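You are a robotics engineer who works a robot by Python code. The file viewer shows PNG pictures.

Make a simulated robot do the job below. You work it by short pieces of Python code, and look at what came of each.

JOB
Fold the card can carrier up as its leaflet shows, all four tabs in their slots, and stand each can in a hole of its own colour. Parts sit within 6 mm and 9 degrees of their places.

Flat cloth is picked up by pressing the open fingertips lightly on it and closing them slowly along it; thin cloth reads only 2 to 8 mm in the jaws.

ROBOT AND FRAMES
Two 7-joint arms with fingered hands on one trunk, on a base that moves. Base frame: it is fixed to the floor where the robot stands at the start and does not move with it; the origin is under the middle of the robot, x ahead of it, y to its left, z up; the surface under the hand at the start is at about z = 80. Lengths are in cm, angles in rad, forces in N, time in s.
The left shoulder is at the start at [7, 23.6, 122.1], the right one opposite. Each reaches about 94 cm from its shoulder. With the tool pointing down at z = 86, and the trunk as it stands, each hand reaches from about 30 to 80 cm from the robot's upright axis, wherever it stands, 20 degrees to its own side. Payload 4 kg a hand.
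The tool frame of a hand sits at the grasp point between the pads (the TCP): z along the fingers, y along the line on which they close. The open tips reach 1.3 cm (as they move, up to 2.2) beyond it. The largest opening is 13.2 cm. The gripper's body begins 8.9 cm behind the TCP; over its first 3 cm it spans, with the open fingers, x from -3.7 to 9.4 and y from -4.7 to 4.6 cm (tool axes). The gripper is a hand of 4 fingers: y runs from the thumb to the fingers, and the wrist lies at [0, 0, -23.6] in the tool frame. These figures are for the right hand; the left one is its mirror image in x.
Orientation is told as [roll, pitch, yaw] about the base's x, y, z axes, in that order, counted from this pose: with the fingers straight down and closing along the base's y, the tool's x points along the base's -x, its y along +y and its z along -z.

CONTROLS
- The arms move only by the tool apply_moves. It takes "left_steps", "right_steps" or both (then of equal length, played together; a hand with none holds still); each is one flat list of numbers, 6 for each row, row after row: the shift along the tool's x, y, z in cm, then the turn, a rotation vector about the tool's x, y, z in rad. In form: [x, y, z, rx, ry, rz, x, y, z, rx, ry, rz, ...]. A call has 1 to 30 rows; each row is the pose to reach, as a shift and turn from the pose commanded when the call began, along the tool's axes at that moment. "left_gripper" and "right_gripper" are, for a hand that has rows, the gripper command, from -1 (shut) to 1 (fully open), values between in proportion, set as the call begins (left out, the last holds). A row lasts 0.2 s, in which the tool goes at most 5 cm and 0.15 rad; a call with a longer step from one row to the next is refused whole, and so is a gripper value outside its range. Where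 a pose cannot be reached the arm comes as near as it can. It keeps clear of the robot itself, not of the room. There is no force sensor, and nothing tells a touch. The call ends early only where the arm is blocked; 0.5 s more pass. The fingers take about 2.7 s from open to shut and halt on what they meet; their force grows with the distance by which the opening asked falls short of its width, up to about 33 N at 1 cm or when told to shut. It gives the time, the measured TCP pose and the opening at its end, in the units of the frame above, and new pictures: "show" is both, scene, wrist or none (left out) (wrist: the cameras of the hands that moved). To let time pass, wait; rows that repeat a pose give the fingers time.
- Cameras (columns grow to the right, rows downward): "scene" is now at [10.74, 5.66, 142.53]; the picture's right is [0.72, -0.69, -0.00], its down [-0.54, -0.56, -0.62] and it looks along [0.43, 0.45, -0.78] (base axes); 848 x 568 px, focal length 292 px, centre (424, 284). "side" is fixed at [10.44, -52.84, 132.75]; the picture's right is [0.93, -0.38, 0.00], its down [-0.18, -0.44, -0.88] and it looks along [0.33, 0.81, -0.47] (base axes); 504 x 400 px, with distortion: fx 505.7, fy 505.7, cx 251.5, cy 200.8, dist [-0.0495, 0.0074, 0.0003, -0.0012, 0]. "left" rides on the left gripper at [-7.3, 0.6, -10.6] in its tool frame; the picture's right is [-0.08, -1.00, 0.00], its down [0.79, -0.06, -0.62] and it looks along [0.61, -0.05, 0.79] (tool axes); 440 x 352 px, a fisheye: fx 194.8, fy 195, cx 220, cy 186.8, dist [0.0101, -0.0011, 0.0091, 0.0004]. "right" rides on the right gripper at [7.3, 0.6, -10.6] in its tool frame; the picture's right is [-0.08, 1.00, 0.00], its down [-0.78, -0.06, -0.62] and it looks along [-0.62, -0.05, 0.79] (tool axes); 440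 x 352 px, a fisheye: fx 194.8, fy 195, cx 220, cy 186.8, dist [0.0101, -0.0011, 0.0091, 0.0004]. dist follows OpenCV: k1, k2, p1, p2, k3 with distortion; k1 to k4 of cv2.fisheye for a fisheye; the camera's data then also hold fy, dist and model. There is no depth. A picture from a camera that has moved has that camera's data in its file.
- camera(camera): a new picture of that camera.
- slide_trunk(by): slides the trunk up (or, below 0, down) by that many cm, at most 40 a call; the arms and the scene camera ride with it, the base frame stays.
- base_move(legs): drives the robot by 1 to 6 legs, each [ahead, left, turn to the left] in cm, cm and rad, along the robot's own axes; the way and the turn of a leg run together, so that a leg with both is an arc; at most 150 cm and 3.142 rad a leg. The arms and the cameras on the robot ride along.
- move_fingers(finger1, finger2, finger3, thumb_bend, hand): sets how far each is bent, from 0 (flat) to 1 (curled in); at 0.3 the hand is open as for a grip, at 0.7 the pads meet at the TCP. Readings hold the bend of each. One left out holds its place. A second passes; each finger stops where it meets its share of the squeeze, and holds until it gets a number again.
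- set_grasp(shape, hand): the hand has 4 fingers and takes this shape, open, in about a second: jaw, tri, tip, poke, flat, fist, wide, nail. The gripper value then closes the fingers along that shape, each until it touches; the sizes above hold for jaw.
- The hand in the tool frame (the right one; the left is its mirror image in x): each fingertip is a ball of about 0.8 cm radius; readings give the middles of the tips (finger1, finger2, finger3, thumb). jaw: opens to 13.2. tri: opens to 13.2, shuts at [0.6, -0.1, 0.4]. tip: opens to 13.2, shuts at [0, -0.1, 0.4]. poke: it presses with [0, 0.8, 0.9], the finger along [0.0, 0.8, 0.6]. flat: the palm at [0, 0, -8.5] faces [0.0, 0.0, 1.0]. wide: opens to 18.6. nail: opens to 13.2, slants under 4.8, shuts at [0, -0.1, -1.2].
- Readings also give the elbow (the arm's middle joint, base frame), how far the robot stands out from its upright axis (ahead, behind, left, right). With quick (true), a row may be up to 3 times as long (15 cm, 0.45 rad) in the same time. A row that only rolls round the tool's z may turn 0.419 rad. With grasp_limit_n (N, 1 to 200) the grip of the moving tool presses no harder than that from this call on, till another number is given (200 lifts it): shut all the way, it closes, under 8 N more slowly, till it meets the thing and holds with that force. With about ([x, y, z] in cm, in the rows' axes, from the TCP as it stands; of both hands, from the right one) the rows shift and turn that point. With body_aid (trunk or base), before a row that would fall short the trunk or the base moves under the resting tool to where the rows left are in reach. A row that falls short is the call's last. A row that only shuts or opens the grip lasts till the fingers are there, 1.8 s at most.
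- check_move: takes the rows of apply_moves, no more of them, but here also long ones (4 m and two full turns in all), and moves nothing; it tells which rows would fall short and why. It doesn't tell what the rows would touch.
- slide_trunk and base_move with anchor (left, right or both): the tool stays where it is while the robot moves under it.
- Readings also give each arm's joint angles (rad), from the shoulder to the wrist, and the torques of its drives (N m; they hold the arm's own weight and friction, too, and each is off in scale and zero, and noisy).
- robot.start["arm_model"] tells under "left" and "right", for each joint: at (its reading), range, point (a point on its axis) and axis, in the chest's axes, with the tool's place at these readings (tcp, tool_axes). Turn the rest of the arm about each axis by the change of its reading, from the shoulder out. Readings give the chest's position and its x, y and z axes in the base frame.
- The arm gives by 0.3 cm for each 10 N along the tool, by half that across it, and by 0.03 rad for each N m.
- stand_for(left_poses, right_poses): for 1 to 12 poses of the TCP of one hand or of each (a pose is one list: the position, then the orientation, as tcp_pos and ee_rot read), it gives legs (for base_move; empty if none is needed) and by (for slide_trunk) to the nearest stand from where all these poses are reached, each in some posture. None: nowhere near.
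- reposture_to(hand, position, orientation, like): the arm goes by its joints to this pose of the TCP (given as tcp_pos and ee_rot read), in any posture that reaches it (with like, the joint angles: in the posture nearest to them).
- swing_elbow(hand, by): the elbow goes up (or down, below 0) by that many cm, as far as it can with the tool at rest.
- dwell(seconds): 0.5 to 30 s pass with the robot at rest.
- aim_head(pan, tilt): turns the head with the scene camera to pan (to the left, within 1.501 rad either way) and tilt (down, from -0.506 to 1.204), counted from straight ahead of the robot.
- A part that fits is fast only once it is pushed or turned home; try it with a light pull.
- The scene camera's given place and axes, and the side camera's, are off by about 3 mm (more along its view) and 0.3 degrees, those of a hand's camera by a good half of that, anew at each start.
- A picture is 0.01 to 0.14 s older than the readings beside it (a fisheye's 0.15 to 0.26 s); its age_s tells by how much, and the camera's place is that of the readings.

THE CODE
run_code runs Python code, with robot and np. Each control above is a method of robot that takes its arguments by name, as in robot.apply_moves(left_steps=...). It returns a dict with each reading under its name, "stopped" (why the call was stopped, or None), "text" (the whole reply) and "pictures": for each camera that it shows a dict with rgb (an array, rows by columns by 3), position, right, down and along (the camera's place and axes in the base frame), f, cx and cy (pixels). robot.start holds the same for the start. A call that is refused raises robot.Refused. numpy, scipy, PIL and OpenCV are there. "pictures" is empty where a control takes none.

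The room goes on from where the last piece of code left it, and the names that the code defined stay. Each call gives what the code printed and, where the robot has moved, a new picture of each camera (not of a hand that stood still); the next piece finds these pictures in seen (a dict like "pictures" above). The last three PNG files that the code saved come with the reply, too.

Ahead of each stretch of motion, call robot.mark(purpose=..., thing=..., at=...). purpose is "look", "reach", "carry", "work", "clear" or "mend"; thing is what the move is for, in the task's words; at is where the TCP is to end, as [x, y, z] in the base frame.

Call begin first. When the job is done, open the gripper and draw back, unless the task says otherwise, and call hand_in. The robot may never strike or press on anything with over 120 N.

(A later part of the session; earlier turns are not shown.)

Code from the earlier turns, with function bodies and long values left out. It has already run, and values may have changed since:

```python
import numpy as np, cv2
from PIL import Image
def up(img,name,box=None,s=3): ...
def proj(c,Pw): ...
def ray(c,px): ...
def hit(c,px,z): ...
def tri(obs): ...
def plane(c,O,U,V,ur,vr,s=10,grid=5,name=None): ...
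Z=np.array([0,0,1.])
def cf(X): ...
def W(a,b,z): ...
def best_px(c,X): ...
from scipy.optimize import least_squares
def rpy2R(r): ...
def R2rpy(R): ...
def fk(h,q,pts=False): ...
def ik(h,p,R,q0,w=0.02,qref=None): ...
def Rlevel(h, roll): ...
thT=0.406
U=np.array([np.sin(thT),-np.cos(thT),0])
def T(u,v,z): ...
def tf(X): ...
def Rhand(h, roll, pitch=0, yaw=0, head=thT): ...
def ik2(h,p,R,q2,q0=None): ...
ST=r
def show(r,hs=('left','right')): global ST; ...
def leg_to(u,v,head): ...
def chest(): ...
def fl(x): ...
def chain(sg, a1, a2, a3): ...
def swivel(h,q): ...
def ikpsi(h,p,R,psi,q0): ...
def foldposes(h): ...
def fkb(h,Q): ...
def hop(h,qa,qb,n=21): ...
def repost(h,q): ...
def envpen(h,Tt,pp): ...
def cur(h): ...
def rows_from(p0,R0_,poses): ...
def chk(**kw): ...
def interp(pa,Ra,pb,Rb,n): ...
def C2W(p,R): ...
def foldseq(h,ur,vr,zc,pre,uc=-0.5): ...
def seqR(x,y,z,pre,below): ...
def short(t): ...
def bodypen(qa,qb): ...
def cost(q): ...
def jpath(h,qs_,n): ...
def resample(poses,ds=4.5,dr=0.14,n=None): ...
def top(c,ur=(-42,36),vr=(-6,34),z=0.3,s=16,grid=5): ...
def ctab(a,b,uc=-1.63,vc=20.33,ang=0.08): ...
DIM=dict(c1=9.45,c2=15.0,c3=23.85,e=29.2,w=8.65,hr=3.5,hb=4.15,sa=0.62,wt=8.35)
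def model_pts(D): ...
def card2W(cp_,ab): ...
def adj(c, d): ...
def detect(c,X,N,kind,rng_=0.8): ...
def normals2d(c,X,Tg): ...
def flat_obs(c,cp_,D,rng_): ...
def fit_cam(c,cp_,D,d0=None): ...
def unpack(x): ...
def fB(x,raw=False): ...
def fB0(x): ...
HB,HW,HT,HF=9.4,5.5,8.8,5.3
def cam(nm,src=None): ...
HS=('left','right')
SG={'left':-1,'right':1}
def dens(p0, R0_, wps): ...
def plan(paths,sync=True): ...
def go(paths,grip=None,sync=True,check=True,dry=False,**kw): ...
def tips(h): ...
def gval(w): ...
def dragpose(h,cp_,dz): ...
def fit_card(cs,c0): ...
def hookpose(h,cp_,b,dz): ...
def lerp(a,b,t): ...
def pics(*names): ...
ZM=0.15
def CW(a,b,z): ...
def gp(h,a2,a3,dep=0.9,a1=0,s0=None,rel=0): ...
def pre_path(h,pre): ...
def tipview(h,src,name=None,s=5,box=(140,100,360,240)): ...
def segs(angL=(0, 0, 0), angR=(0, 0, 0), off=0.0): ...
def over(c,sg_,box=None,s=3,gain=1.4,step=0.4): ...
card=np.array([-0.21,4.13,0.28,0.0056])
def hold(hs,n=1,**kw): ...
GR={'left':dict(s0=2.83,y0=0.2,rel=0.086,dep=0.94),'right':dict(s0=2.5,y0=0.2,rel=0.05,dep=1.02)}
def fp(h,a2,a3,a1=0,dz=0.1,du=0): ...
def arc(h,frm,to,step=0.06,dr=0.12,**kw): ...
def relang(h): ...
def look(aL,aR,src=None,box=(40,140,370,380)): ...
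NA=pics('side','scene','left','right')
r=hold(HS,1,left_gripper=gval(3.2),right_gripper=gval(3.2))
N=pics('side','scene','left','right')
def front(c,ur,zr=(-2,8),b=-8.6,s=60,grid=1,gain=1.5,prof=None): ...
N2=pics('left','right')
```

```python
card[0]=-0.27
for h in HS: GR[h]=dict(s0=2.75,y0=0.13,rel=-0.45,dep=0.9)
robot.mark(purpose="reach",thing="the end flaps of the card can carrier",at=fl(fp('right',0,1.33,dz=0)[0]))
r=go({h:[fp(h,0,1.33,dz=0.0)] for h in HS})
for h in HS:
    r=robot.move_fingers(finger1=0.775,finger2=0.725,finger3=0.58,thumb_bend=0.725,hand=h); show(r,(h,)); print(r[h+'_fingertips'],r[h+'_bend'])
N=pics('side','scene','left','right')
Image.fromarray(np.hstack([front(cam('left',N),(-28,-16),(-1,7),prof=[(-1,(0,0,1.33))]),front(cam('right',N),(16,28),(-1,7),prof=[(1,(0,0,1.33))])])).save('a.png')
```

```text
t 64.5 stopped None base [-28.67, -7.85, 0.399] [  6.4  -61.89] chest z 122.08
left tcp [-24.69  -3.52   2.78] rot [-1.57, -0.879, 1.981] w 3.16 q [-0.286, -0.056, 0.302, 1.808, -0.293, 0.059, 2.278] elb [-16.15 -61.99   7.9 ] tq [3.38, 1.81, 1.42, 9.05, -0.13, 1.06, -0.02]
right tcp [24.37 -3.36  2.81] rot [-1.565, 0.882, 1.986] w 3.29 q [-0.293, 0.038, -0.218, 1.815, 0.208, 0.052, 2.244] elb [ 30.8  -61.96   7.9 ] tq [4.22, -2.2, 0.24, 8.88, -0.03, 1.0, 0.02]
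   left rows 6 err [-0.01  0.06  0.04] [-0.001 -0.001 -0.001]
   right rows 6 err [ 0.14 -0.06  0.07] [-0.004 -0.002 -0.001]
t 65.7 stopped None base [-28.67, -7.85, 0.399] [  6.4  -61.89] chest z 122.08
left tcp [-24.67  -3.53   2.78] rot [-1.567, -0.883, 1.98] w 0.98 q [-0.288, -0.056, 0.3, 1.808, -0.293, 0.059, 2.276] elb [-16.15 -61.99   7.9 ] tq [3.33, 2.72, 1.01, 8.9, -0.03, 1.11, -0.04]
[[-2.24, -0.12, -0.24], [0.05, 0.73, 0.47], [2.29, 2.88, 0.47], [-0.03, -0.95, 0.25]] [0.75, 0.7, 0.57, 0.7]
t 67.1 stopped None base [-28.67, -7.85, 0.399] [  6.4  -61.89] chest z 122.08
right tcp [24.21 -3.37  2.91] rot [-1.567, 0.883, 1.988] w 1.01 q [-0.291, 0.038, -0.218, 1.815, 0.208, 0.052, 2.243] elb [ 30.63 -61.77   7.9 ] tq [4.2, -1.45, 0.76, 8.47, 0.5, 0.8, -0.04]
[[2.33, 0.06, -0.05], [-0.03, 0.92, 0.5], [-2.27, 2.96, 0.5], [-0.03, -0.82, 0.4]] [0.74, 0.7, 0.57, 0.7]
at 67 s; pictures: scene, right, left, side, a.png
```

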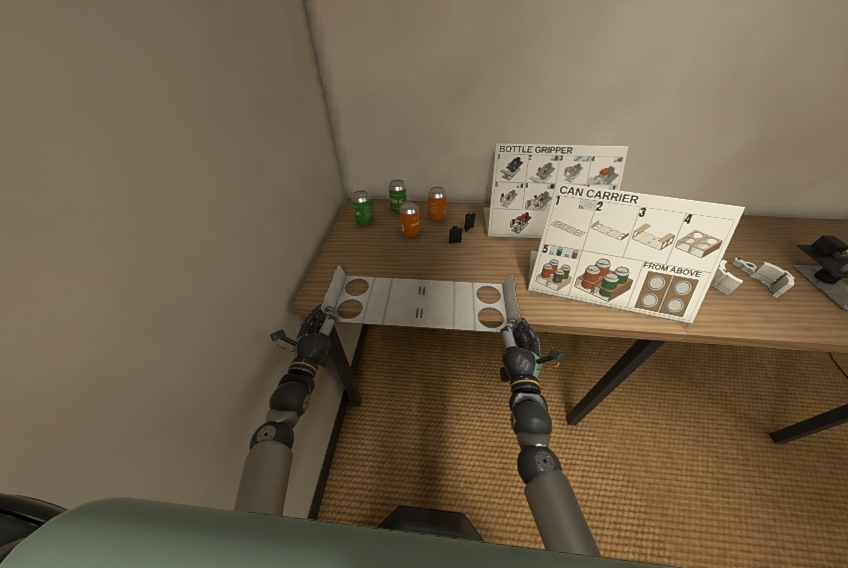

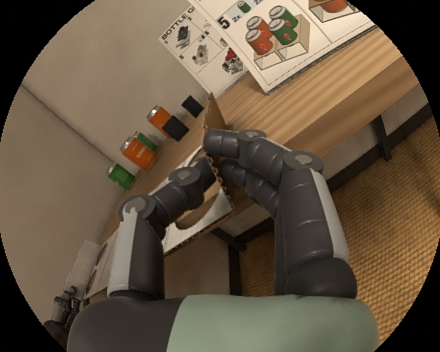

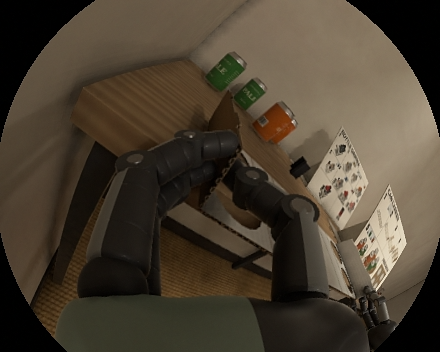

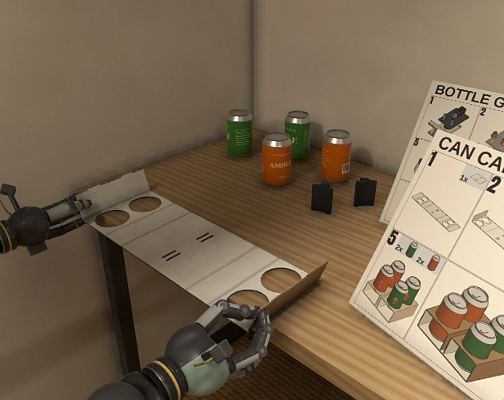

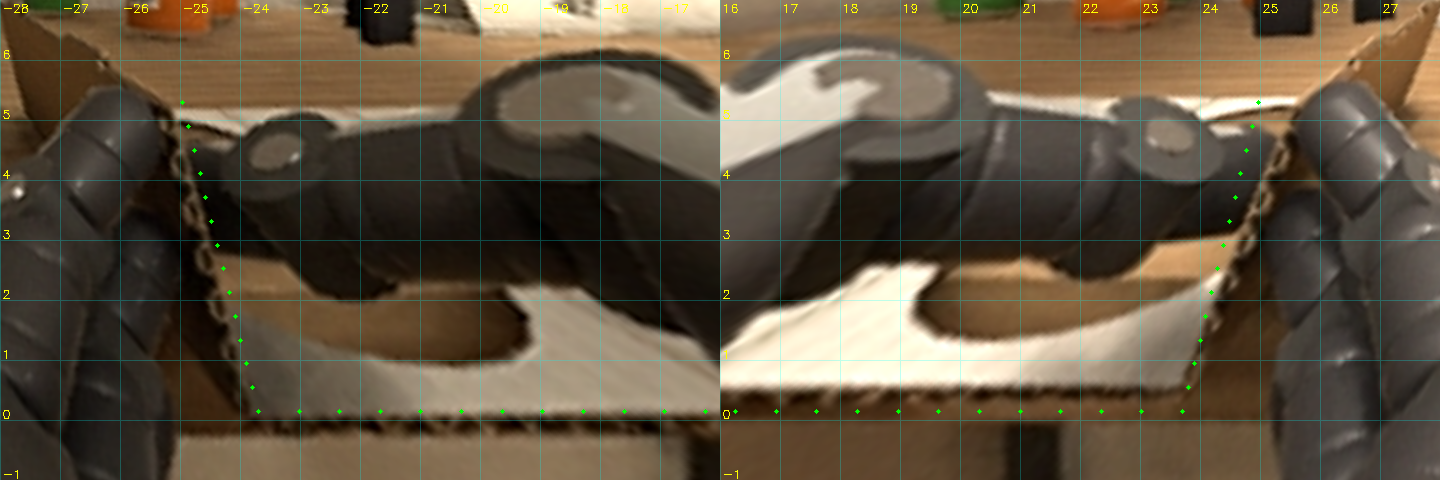

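```python
def fit_part(cs,c0,amax=23.0,free_z=False):
    c0=np.array(c0,float); m=model_pts(DIM); use=np.abs(m[:,0])<amax
    for rg in (0.9,0.6,0.45):
        ob=[(c,)+flat_obs(c,c0,DIM,rg) for c in cs]
        def f(x):
            X=card2W(np.r_[x[:2],x[3] if free_z else c0[2],x[2]],m[:,:2]); out=[]
            for c,o,n in ob:
                ok=~np.isnan(o[:,0])&use; out.append(((proj(c,X[ok])-o[ok])*n[ok]).sum(1)/0.3)
            return np.concatenate(out)
        s=least_squares(f,np.r_[c0[:2],c0[3],c0[2]],loss='cauchy'); c0[[0,1,3]]=s.x[:3]
        if free_z: c0[2]=s.x[3]
    return np.round(c0,3),round(np.median(np.abs(s.fun))*0.3,2),len(s.fun)
for nm in N: print(nm,fit_part([cam(nm,N)],card))
print(fit_part([cam(nm,N) for nm in N],card,free_z=True))
for h in HS: print(tf(tips(h)).tolist())
```

```text
side (array([-0.648,  4.382,  0.28 ,  0.016]), np.float64(0.28), 153)
scene (array([-0.568,  4.389,  0.28 ,  0.014]), np.float64(0.17), 173)
left (array([-0.616,  4.149,  0.28 ,  0.017]), np.float64(0.15), 67)
right (array([-0.707,  4.445,  0.28 ,  0.012]), np.float64(0.23), 47)
(array([-0.562,  4.307,  0.358,  0.014]), np.float64(0.22), 460)
[[-25.95, -3.73, 4.64], [-25.44, -2.96, 2.24], [-25.43, -3.07, -0.83], [-24.06, -3.09, 3.27]]
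[[25.74, -3.4, 4.67], [24.9, -2.86, 2.3], [25.05, -2.87, -0.72], [23.55, -2.97, 3.41]]
at 67 s; pictures: none, as the robot has not moved
```

```python
card=np.array([-0.58,4.31,0.28,0.014])
def cardco(X):
    d=tf(X); du,dv=d[...,0]-card[0],d[...,1]-card[1]; c_,s_=np.cos(card[3]),np.sin(card[3])
    return np.stack([du*c_+dv*s_,-du*s_+dv*c_,d[...,2]],-1)
def handroll(h):
    R=cur(h)[1]; x=R[:,0]*SG[h]; return np.arctan2(x@Z,SG[h]*(x@U))%(2*np.pi)
def setgrip(h,a2,a3,a1=0,dz=0.0):
    p1,p2,p3,d=chain(SG[h],a1,a2,a3); p,R=cur(h); c=cardco(p); y=np.array([R[:,1]@U,R[:,1]@Z])
    s0,y0=np.linalg.solve(np.c_[d,y],np.array([c[0],c[2]-ZM-dz])-p3)
    GR[h]=dict(s0=float(s0),y0=float(y0),rel=float(handroll(h)-a1-a2-a3),dep=float(c[1]+8.47)); print(h,{k:round(v,2) for k,v in GR[h].items()})
setgrip('left',0,1.30); setgrip('right',0,1.26,dz=0.1)
def arc2(h,frm,to,rel0,rel1,**kw):
    frm,to=np.array(frm,float),np.array(to,float); n=max(1,int(np.ceil(np.abs(to-frm).sum()/0.06))); o=[]
    for t in np.linspace(0,1,n+1)[1:]:
        GR[h]['rel']=rel0+(rel1-rel0)*t; o.append(fp(h,*(frm+(to-frm)*t),**kw)+(1.5,0.11))
    return o
for h in HS: GR[h]['y0']=0.05
robot.mark(purpose="work",thing="the end flaps of the card can carrier (leaflet step 2)",at=fl(fp('right',0,2.2)[0]))
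r=go({h:arc2(h,(0,1.3),(0,2.2),-0.39,-0.24,dz=0.12) for h in HS})
for h in HS: print(r[h+'_fingertips'])
N=pics('side','scene','left','right'); NA=N
print(fit_part([cam(nm,N) for nm in N],card,free_z=True))
Image.fromarray(np.hstack([front(cam('left',N),(-28,-16),(-1,7),prof=[(-1,(0,0,2.2))]),front(cam('right',N),(16,28),(-1,7),prof=[(1,(0,0,2.2))])])).save('a.png')
```

```text
left {'s0': 2.55, 'y0': -0.25, 'rel': -0.42, 'dep': 0.97}
right {'s0': 2.88, 'y0': 0.13, 'rel': -0.38, 'dep': 0.44}
t 69.7 stopped None base [-28.67, -7.85, 0.399] [  6.4  -61.89] chest z 122.13
left tcp [-22.58  -3.81   2.35] rot [1.59, -1.184, -1.167] w 1.03 q [-0.326, 0.087, 0.077, 1.806, -0.023, 0.096, 1.292] elb [-20.22 -63.15   8.61] tq [2.31, 3.5, 3.15, 8.11, 1.01, 0.73, -0.12]
right tcp [21.68 -3.42  2.53] rot [1.578, 1.19, -1.149] w 1.09 q [-0.222, 0.161, -0.445, 1.773, 0.457, 0.045, 1.264] elb [ 34.24 -59.98   7.92] tq [4.68, -1.02, 1.26, 7.61, 0.61, 0.57, -0.08]
   left rows 10 err [ 0.14 -0.31  0.  ] [ 0.007 -0.002  0.002]
   right rows 10 err [ 0.1  -0.01 -0.09] [ 0.003  0.008 -0.005]
[[-2.28, 0.02, -0.17], [-0.07, 0.57, 0.37], [2.29, 2.88, 0.47], [0.06, -1.05, 0.14]]
[[2.25, 0.0, -0.2], [0.01, 0.52, 0.38], [-2.27, 2.96, 0.5], [0.01, -0.92, 0.37]]
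(array([-0.522,  3.775,  0.686,  0.02 ]), np.float64(0.49), 262)
at 70 s; pictures: scene, right, left, side, a.png
```

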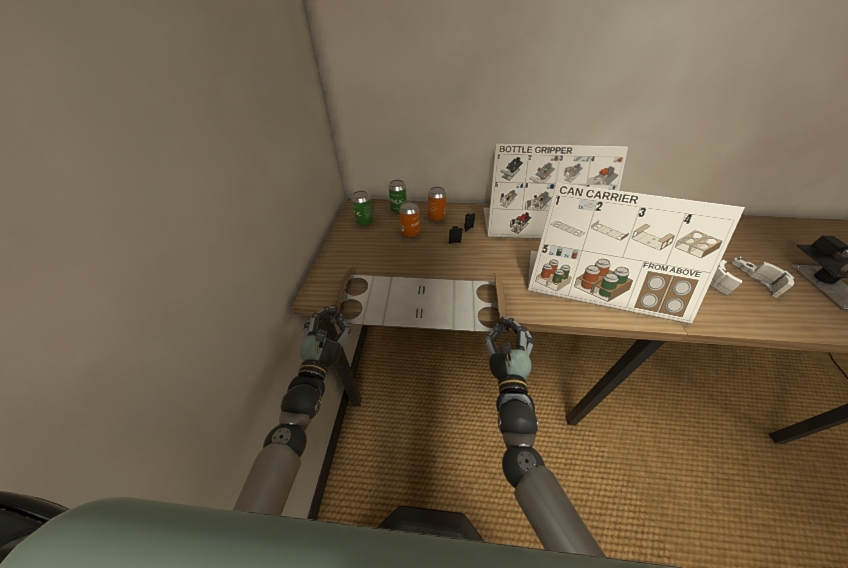

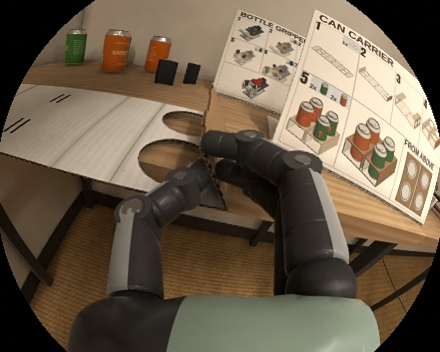

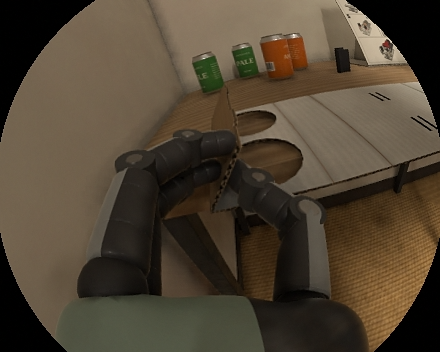

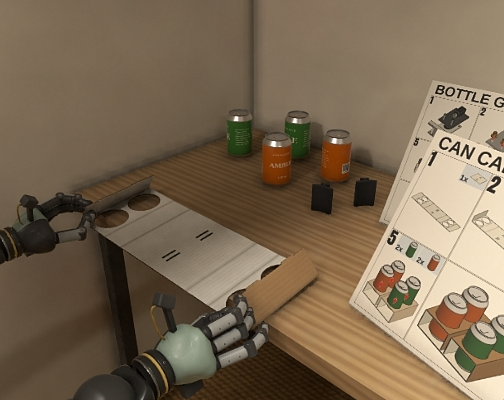

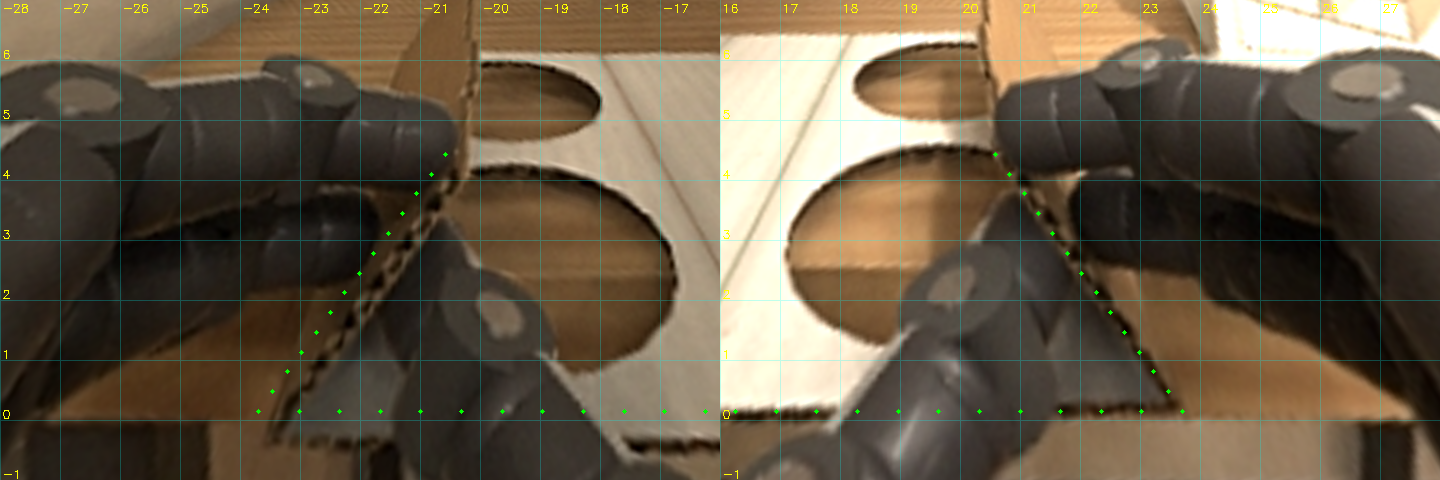

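```python
r=go({h:arc2(h,(0,2.2),(0,1.62),-0.26,-0.38,dz=0.1) for h in HS})
GR['left']=dict(s0=2.7,y0=0.15,rel=0.0,dep=0.9); GR['right']=dict(s0=2.15,y0=0.15,rel=0.0,dep=0.85)
robot.mark(purpose="reach",thing="the end flaps of the card can carrier",at=fl(fp('right',0,1.57,dz=0)[0]))
r=hold(HS,1,left_gripper=gval(2.6),right_gripper=gval(2.6))
N=pics('side','scene','left','right')
c_=fit_part([cam(nm,N) for nm in ('side','scene')],card); print(c_)
for nm in HS: print(nm,fit_part([cam(nm,N)],c_[0]))
card=c_[0].copy()
Image.fromarray(np.hstack([front(cam('left',N),(-28,-16),(-1,7),prof=[(-1,(0,0,1.57))]),front(cam('right',N),(16,28),(-1,7),prof=[(1,(0,0,1.57))])])).save('a.png')
```

```text
t 71.8 stopped None base [-28.67, -7.85, 0.399] [  6.4  -61.89] chest z 122.13
left tcp [-24.06  -3.4    2.66] rot [-1.551, -1.24, 1.969] w 0.93 q [-0.295, -0.012, 0.232, 1.81, -0.209, 0.056, 1.946] elb [-17.72 -61.97   7.94] tq [2.97, 2.83, 2.29, 8.83, 0.79, 1.01, -0.14]
right tcp [23.13 -3.13  3.12] rot [-1.56, 1.245, 2.005] w 1.0 q [-0.269, 0.091, -0.298, 1.81, 0.288, 0.038, 1.913] elb [ 32.17 -61.43   8.05] tq [4.11, -0.63, 1.41, 8.84, 0.89, 1.13, -0.1]
   left rows 7 err [ 0.03  0.12 -0.12] [-0.006 -0.    -0.003]
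   right rows 7 err [-0.01  0.26  0.01] [-0.003 -0.005  0.004]
t 73.5 stopped None base [-28.67, -7.85, 0.399] [  6.4  -61.89] chest z 122.1
left tcp [-24.1   -3.41   2.67] rot [-1.547, -1.244, 1.966] w 2.97 q [-0.297, -0.012, 0.232, 1.812, -0.208, 0.056, 1.943] elb [-17.63 -62.02   8.43] tq [3.72, 2.3, 1.27, 8.77, 0.02, 1.13, -0.05]
right tcp [23.25 -3.19  3.03] rot [-1.567, 1.25, 1.998] w 2.97 q [-0.269, 0.091, -0.3, 1.808, 0.29, 0.04, 1.909] elb [ 32.17 -61.43   8.05] tq [4.66, -1.88, 0.42, 8.81, 0.05, 0.9, 0.04]
(array([-0.699,  4.477,  0.28 ,  0.014]), np.float64(0.11), 311)
left (array([-0.605,  4.173,  0.28 ,  0.013]), np.float64(0.18), 125)
right (array([-0.915,  4.417,  0.28 ,  0.014]), np.float64(0.17), 120)
at 74 s; pictures: scene, right, left, side, a.png
```

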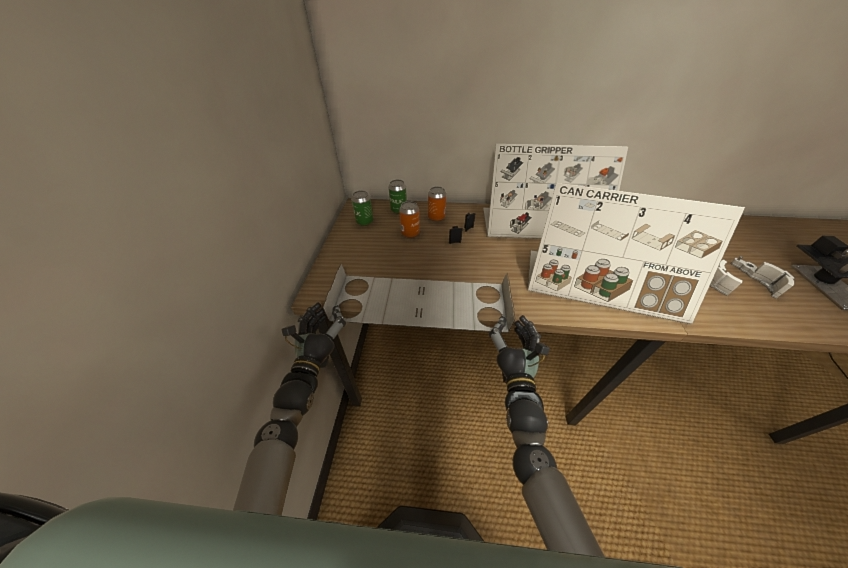

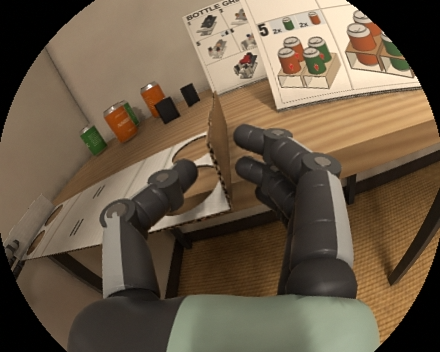

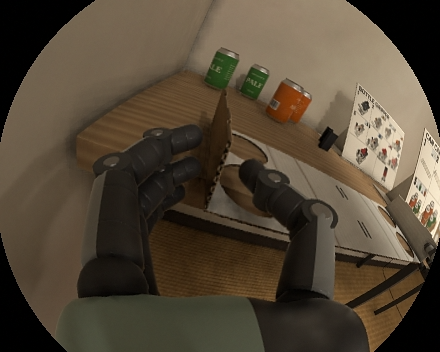

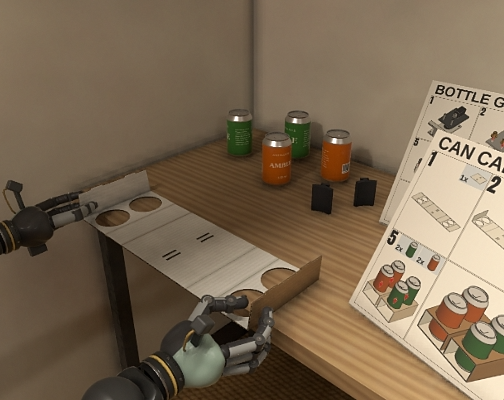

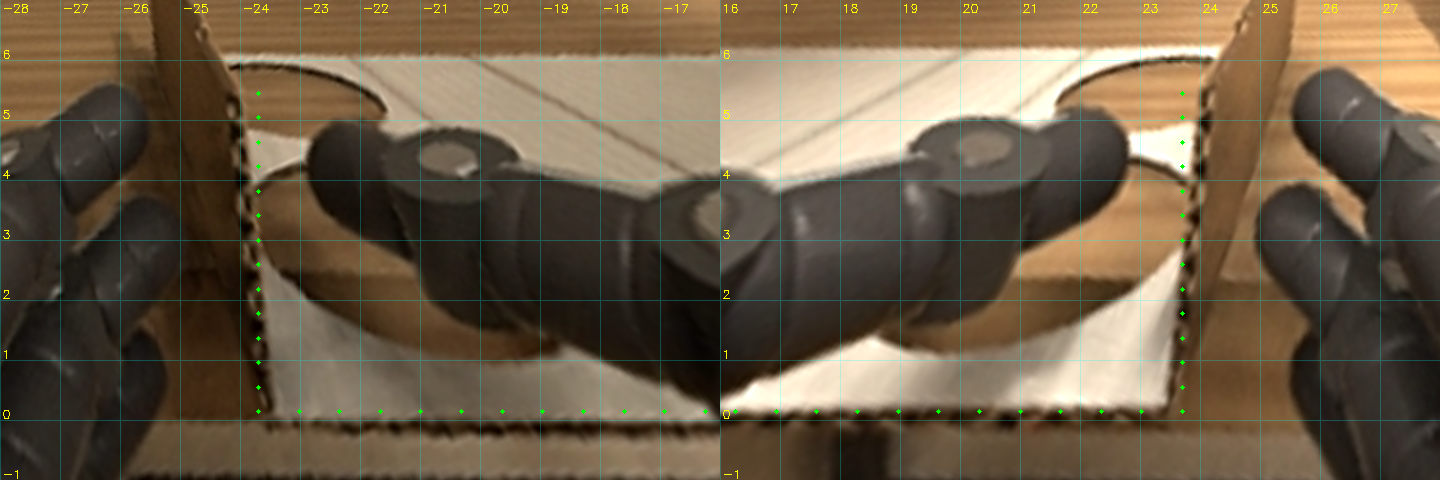

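```python
print(ST['left_fingertips'],ST['right_fingertips'])
card=np.array([-0.72,4.38,0.28,0.014])
R3=1.475
r=go({'left':[fp('left',0,R3,dz=0,du=0.1)],'right':[fp('right',0,R3,dz=0,du=-0.15)]})
r=hold(HS,1,left_gripper=-1,right_gripper=-1,grasp_limit_n=25)
for h in HS: print(relang(h),r[h+'_fingertips'],tf(tips(h)).tolist())
N=pics('side','scene','left','right')
c_=fit_part([cam(nm,N) for nm in ('side','scene')],card); print(c_)
for nm in HS: print(nm,fit_part([cam(nm,N)],c_[0]))
Image.fromarray(np.hstack([front(cam('left',N),(-28,-16),(-1,7),prof=[(-1,(0,0,R3))]),front(cam('right',N),(16,28),(-1,7),prof=[(1,(0,0,R3))])])).save('a.png')
```

```text
[[-2.31, 2.01, 0.42], [0.05, 2.03, 0.54], [2.37, 3.0, 0.6], [0.06, -2.23, 0.31]] [[2.25, 2.09, 0.43], [0.05, 2.04, 0.46], [-2.34, 3.26, 0.46], [-0.07, -2.23, 0.31]]
t 74.4 stopped None base [-28.67, -7.85, 0.399] [  6.4  -61.89] chest z 122.1
left tcp [-24.83  -3.29   2.7 ] rot [-1.644, -1.473, 2.061] w 2.69 q [-0.304, 0.035, 0.202, 1.803, -0.166, 0.084, 1.749] elb [-18.96 -62.26   8.29] tq [3.2, 2.29, 1.75, 8.79, 0.06, 1.2, -0.03]
right tcp [23.38 -2.87  2.27] rot [-1.574, 1.47, 1.981] w 2.73 q [-0.246, 0.113, -0.333, 1.773, 0.339, 0.056, 1.716] elb [ 32.86 -60.57   7.88] tq [5.1, -1.0, 0.65, 8.64, 0.12, 0.91, 0.01]
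   left rows 2 err [-0.21  0.24 -0.12] [ 0.007 -0.002 -0.003]
   right rows 2 err [ 0.09  0.03 -0.01] [ 0.     0.005 -0.007]
t 76.4 stopped None base [-28.67, -7.85, 0.399] [  6.4  -61.89] chest z 122.09
left tcp [-24.82  -3.3    2.7 ] rot [-1.638, -1.469, 2.055] w 0.12 q [-0.304, 0.033, 0.202, 1.803, -0.164, 0.082, 1.751] elb [-18.99 -62.18   7.98] tq [3.44, 2.48, 1.75, 8.84, 0.15, 1.1, -0.04]
right tcp [23.41 -2.88  2.28] rot [-1.575, 1.468, 1.976] w 0.02 q [-0.246, 0.112, -0.333, 1.773, 0.339, 0.056, 1.717] elb [ 32.86 -60.57   7.88] tq [5.27, -2.01, 0.55, 8.03, 0.12, 1.03, -0.04]
(0.05, -0.18) [[-2.3, 0.71, 0.57], [-0.04, 0.54, 0.46], [2.36, 0.48, 0.61], [-0.06, -0.9, 0.24]] [[-25.76, -2.75, 4.92], [-25.37, -2.84, 2.69], [-25.06, -2.67, 0.31], [-23.93, -3.05, 2.85]]
(-0.007, -0.17) [[2.31, 0.65, 0.5], [0.03, 0.59, 0.46], [-2.38, 0.68, 0.42], [0.04, -0.94, 0.3]] [[24.29, -2.38, 4.51], [23.99, -2.42, 2.25], [23.84, -2.46, -0.16], [22.47, -2.58, 2.42]]
(array([-0.776,  4.452,  0.28 ,  0.012]), np.float64(0.13), 312)
left (array([-0.584,  4.438,  0.28 ,  0.011]), np.float64(0.26), 112)
right (array([-0.778,  4.447,  0.28 ,  0.013]), np.float64(0.15), 138)
at 76 s; pictures: scene, right, left, side, a.png
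```

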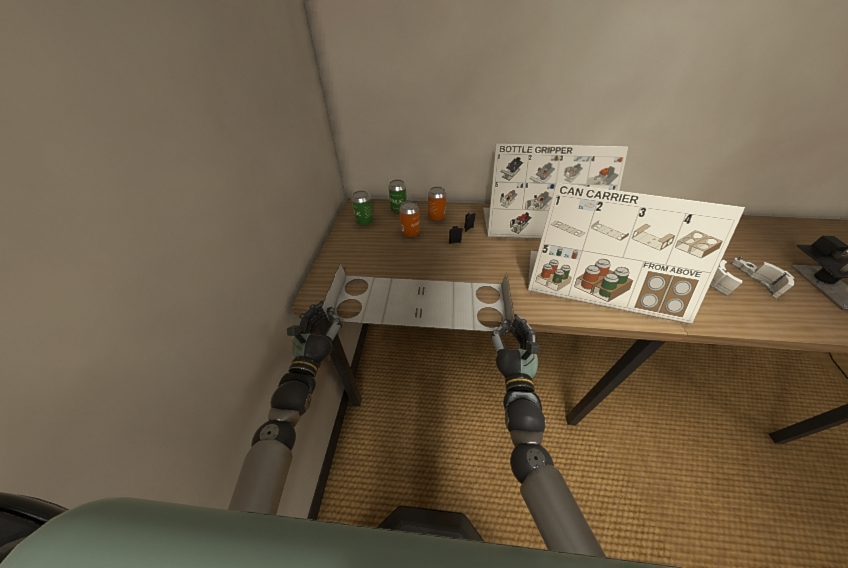

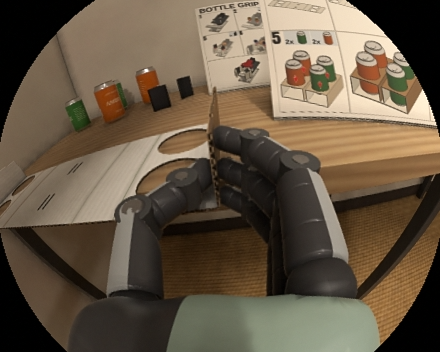

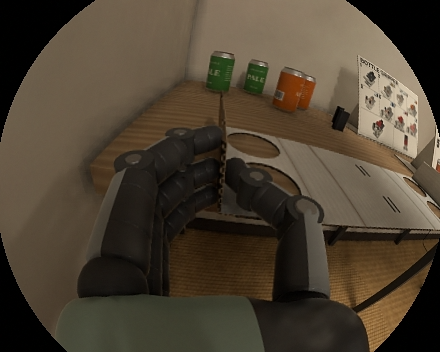

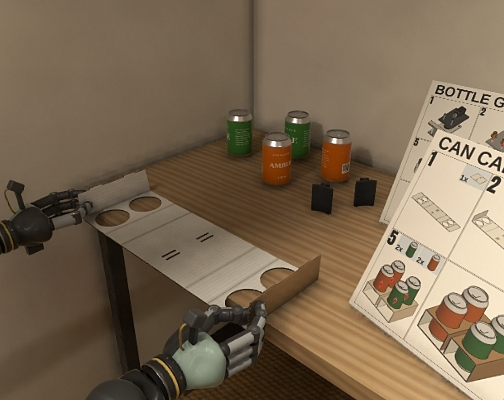

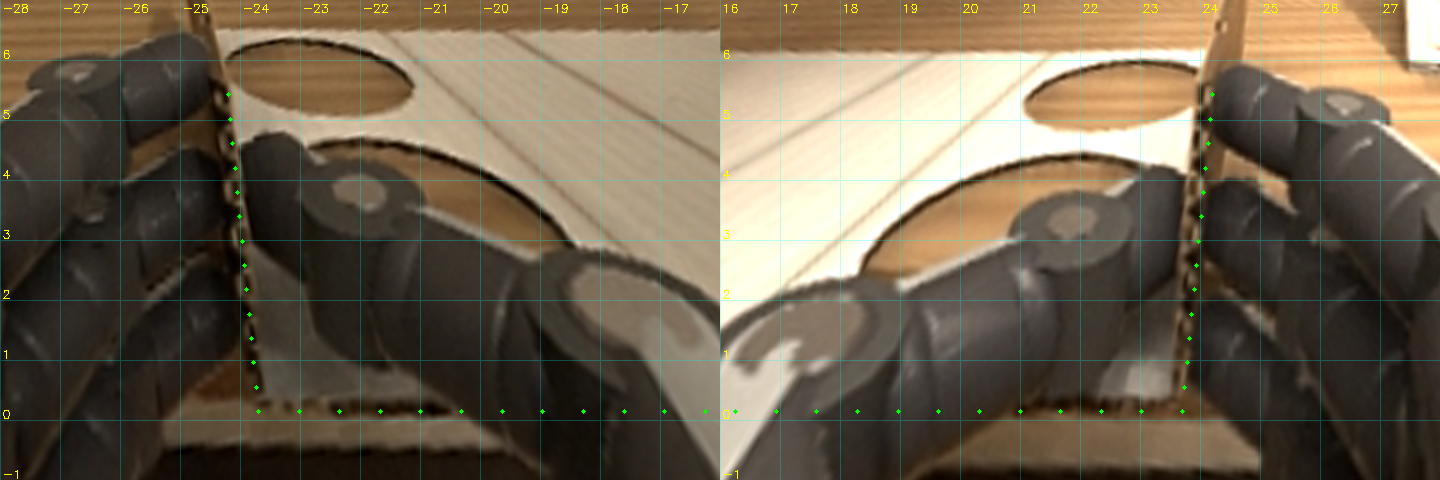

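```python
card=np.array([-0.74,4.44,0.28,0.0125])
setgrip('left',0,1.45,dz=0.05); setgrip('right',0,1.475,dz=0.05)
for h in HS: GR[h]['y0']=0.17
card0=card.copy(); pa={h:arc(h,(0,1.47),(0.42,1.5),dz=0.1) for h in HS}
card=np.array([-0.3,9.4,0.28,0.010])
for h in HS: pa[h].append(fp(h,0.42,1.5,dz=0.15)+(1.2,))
go({'right':pa['right']+arc('right',(0.42,1.5),(1.57,1.57))+[fp('right',1.57,1.57,a1=a) for a in np.linspace(0,1.57,12)]},dry=True)
go({h:pa[h]+arc(h,(0.42,1.5),(1.57,1.57)) for h in HS},dry=True)
robot.mark(purpose="work",thing="the holed panels of the card can carrier (leaflet step 3)",at=fl(fp('right',1.57,1.57)[0]))
r=go(pa)
for h in HS: print(relang(h),r[h+'_fingertips'])
N=pics('side','scene','left','right')
c_=fit_part([cam(nm,N) for nm in ('side','scene')],card,amax=15.5); print(c_)
look((0,0.42,1.5),(0,0.42,1.5),box=(60,120,390,360))
```

```text
left {'s0': 2.54, 'y0': 0.17, 'rel': 0.02, 'dep': 1.03}
right {'s0': 2.11, 'y0': 0.16, 'rel': -0.01, 'dep': 0.85}
rows 30 every row is in reach
rows 19 every row is in reach
t 78.7 stopped None base [-28.67, -7.85, 0.399] [  6.4  -61.89] chest z 122.06
left tcp [-22.5    1.65   6.48] rot [1.572, -1.192, -1.148] w 0.11 q [-0.187, 0.084, 0.073, 1.813, -0.03, -0.056, 1.29] elb [-20.37 -58.03   7.41] tq [5.19, 1.42, -0.13, 9.38, -0.96, 1.1, 0.0]
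right tcp [22.09  1.98  6.09] rot [1.578, 1.221, -1.142] w 0.02 q [-0.093, 0.15, -0.412, 1.759, 0.405, -0.073, 1.295] elb [ 33.7  -55.34   7.69] tq [7.61, -2.49, -0.9, 8.66, -0.77, 0.9, 0.06]
   left rows 9 err [-0.05 -0.09  0.15] [0.    0.01  0.008]
   right rows 9 err [-0.06 -0.02  0.17] [ 0.003 -0.008  0.006]
(0.03, -0.18) [[-2.3, 0.7, 0.44], [-0.04, 0.54, 0.46], [2.34, 0.56, 0.45], [-0.06, -0.9, 0.24]]
(-0.015, -0.17) [[2.28, 0.49, 0.45], [0.03, 0.59, 0.46], [-2.3, 0.56, 0.55], [0.04, -0.94, 0.3]]
(array([-3.750e-01,  9.393e+00,  2.800e-01,  9.000e-03]), np.float64(0.1), 117)
at 79 s; pictures: scene, right, left, side, a.png, b.png
```

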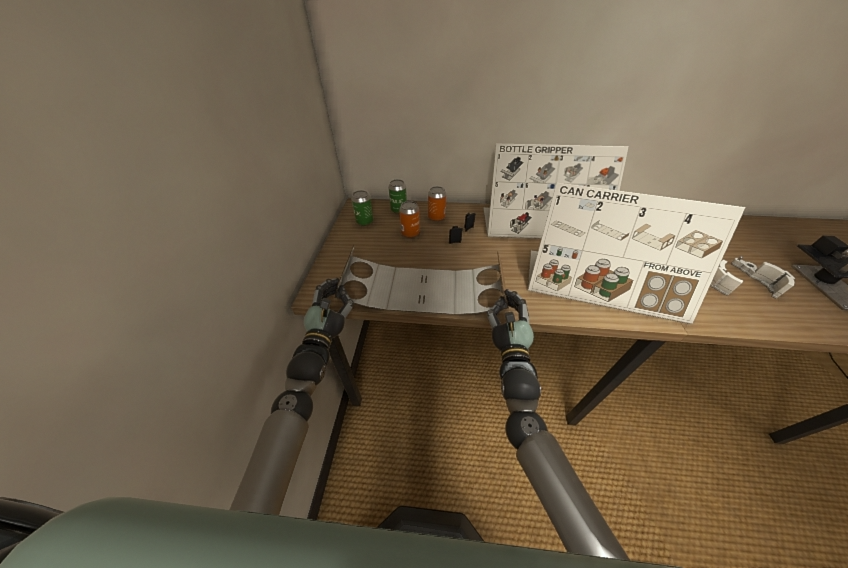

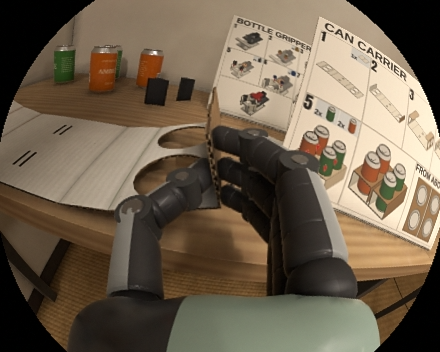

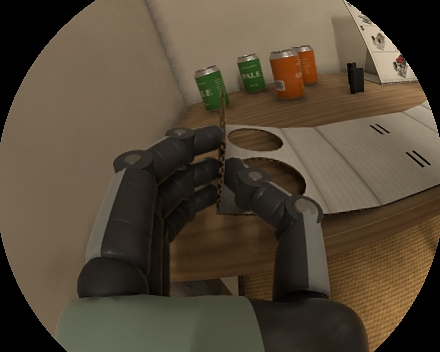

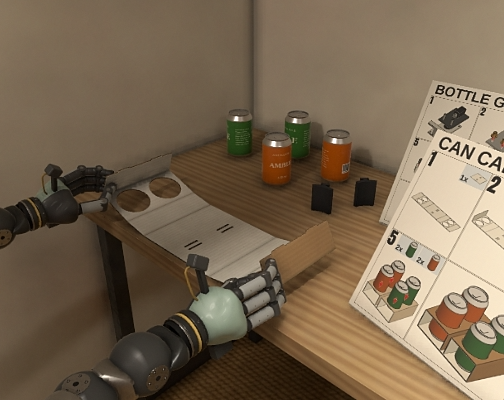

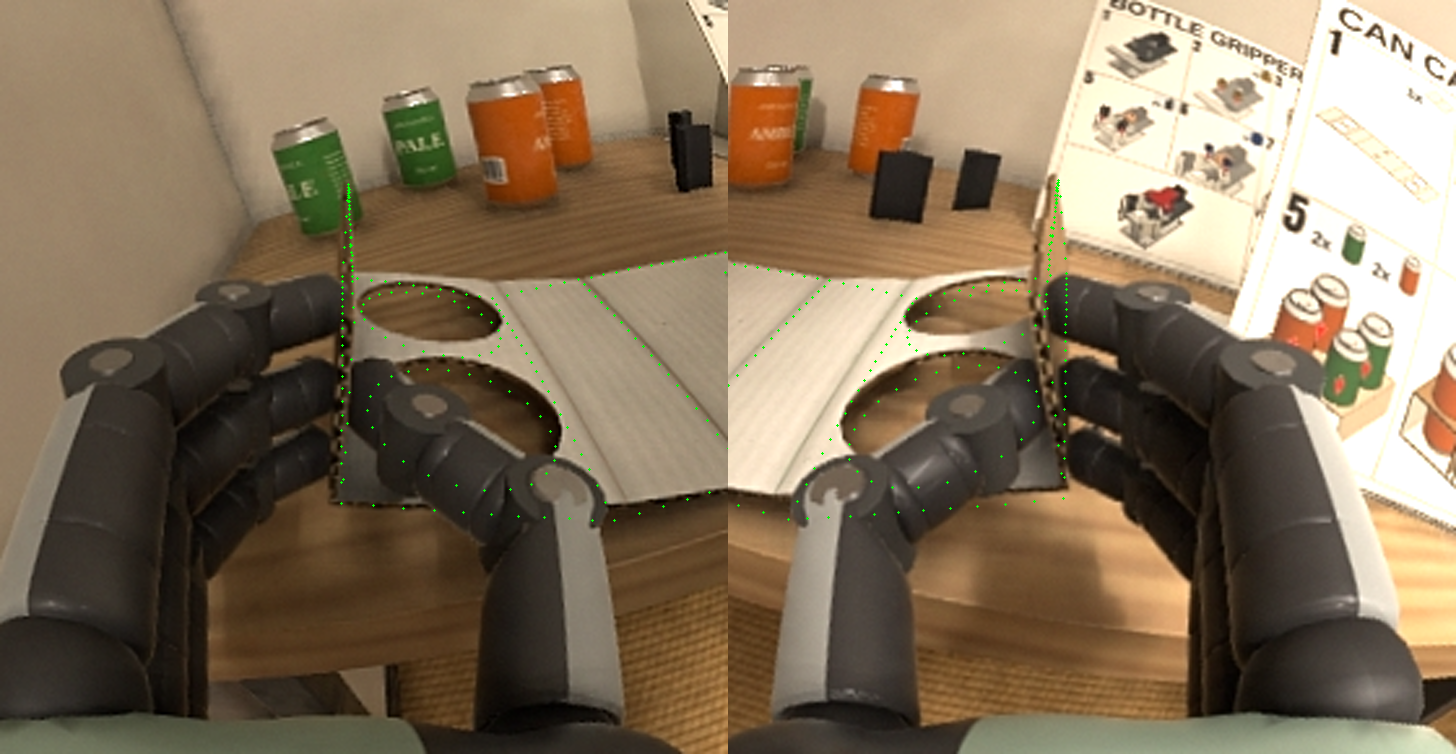

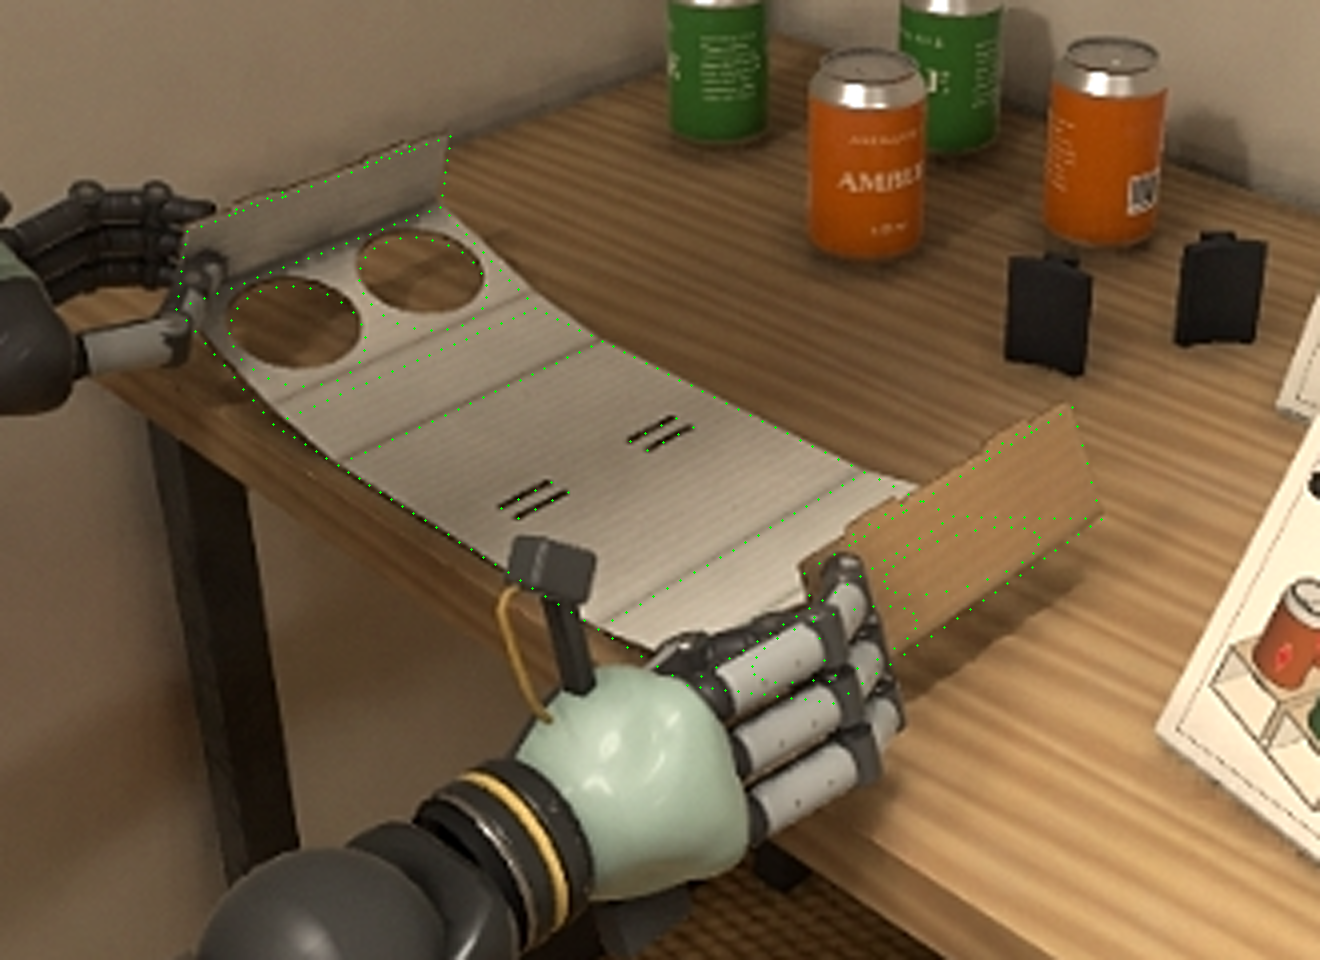

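```python
card=np.array([-0.37,9.39,0.28,0.009])
r=go({h:arc(h,(0.42,1.5),(1.57,1.55),dz=0.05,du=-SG[h]*0.12) for h in HS})
for h in HS: print(relang(h),r[h+'_fingertips'])
N=pics('side','scene','left','right')
c_=fit_part([cam(nm,N) for nm in ('side','scene')],card,amax=10); print(c_)
look((0,1.57,1.55),(0,1.57,1.55),box=(60,100,390,340))
Image.fromarray(np.vstack([front(cam(h,N),(-17,17),(-1,11),s=40,prof=[(-1,(0,1.57,1.55)),(1,(0,1.57,1.55))]) for h in HS])).save('c.png')
```

```text
t 81.1 stopped None base [-28.67, -7.85, 0.399] [  6.4  -61.89] chest z 122.09
left tcp [-12.38   1.88   9.34] rot [1.571, -0.008, -1.157] w 0.1 q [-0.131, 0.15, -0.305, 1.873, 0.34, -0.155, 0.059] elb [-21.52 -56.53   7.58] tq [5.35, 0.93, 1.71, 8.21, -0.37, 0.72, 0.07]
right tcp [12.3   1.7   9.42] rot [1.569, 0.033, -1.159] w 0.02 q [0.073, 0.119, -0.764, 1.726, 0.757, -0.185, 0.045] elb [ 32.08 -50.25   7.49] tq [8.28, -5.04, 0.73, 7.75, -0.27, 0.49, 0.06]
   left rows 10 err [0.17 0.04 0.12] [ 0.    -0.006 -0.001]
   right rows 10 err [-0.08 -0.18  0.2 ] [-0.002  0.004 -0.003]
(0.009, -0.09) [[-2.3, 0.7, 0.44], [0.03, 0.65, 0.53], [2.29, 0.66, 0.52], [-0.04, -0.83, 0.22]]
(-0.057, -0.07) [[2.23, 0.42, 0.38], [0.03, 0.59, 0.46], [-2.21, 0.68, 0.47], [0.01, -0.73, 0.2]]
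(array([-3.020e-01,  9.359e+00,  2.800e-01, -3.000e-03]), np.float64(0.09), 60)
at 81 s; pictures: scene, right, left, side, a.png, b.png, c.png
```

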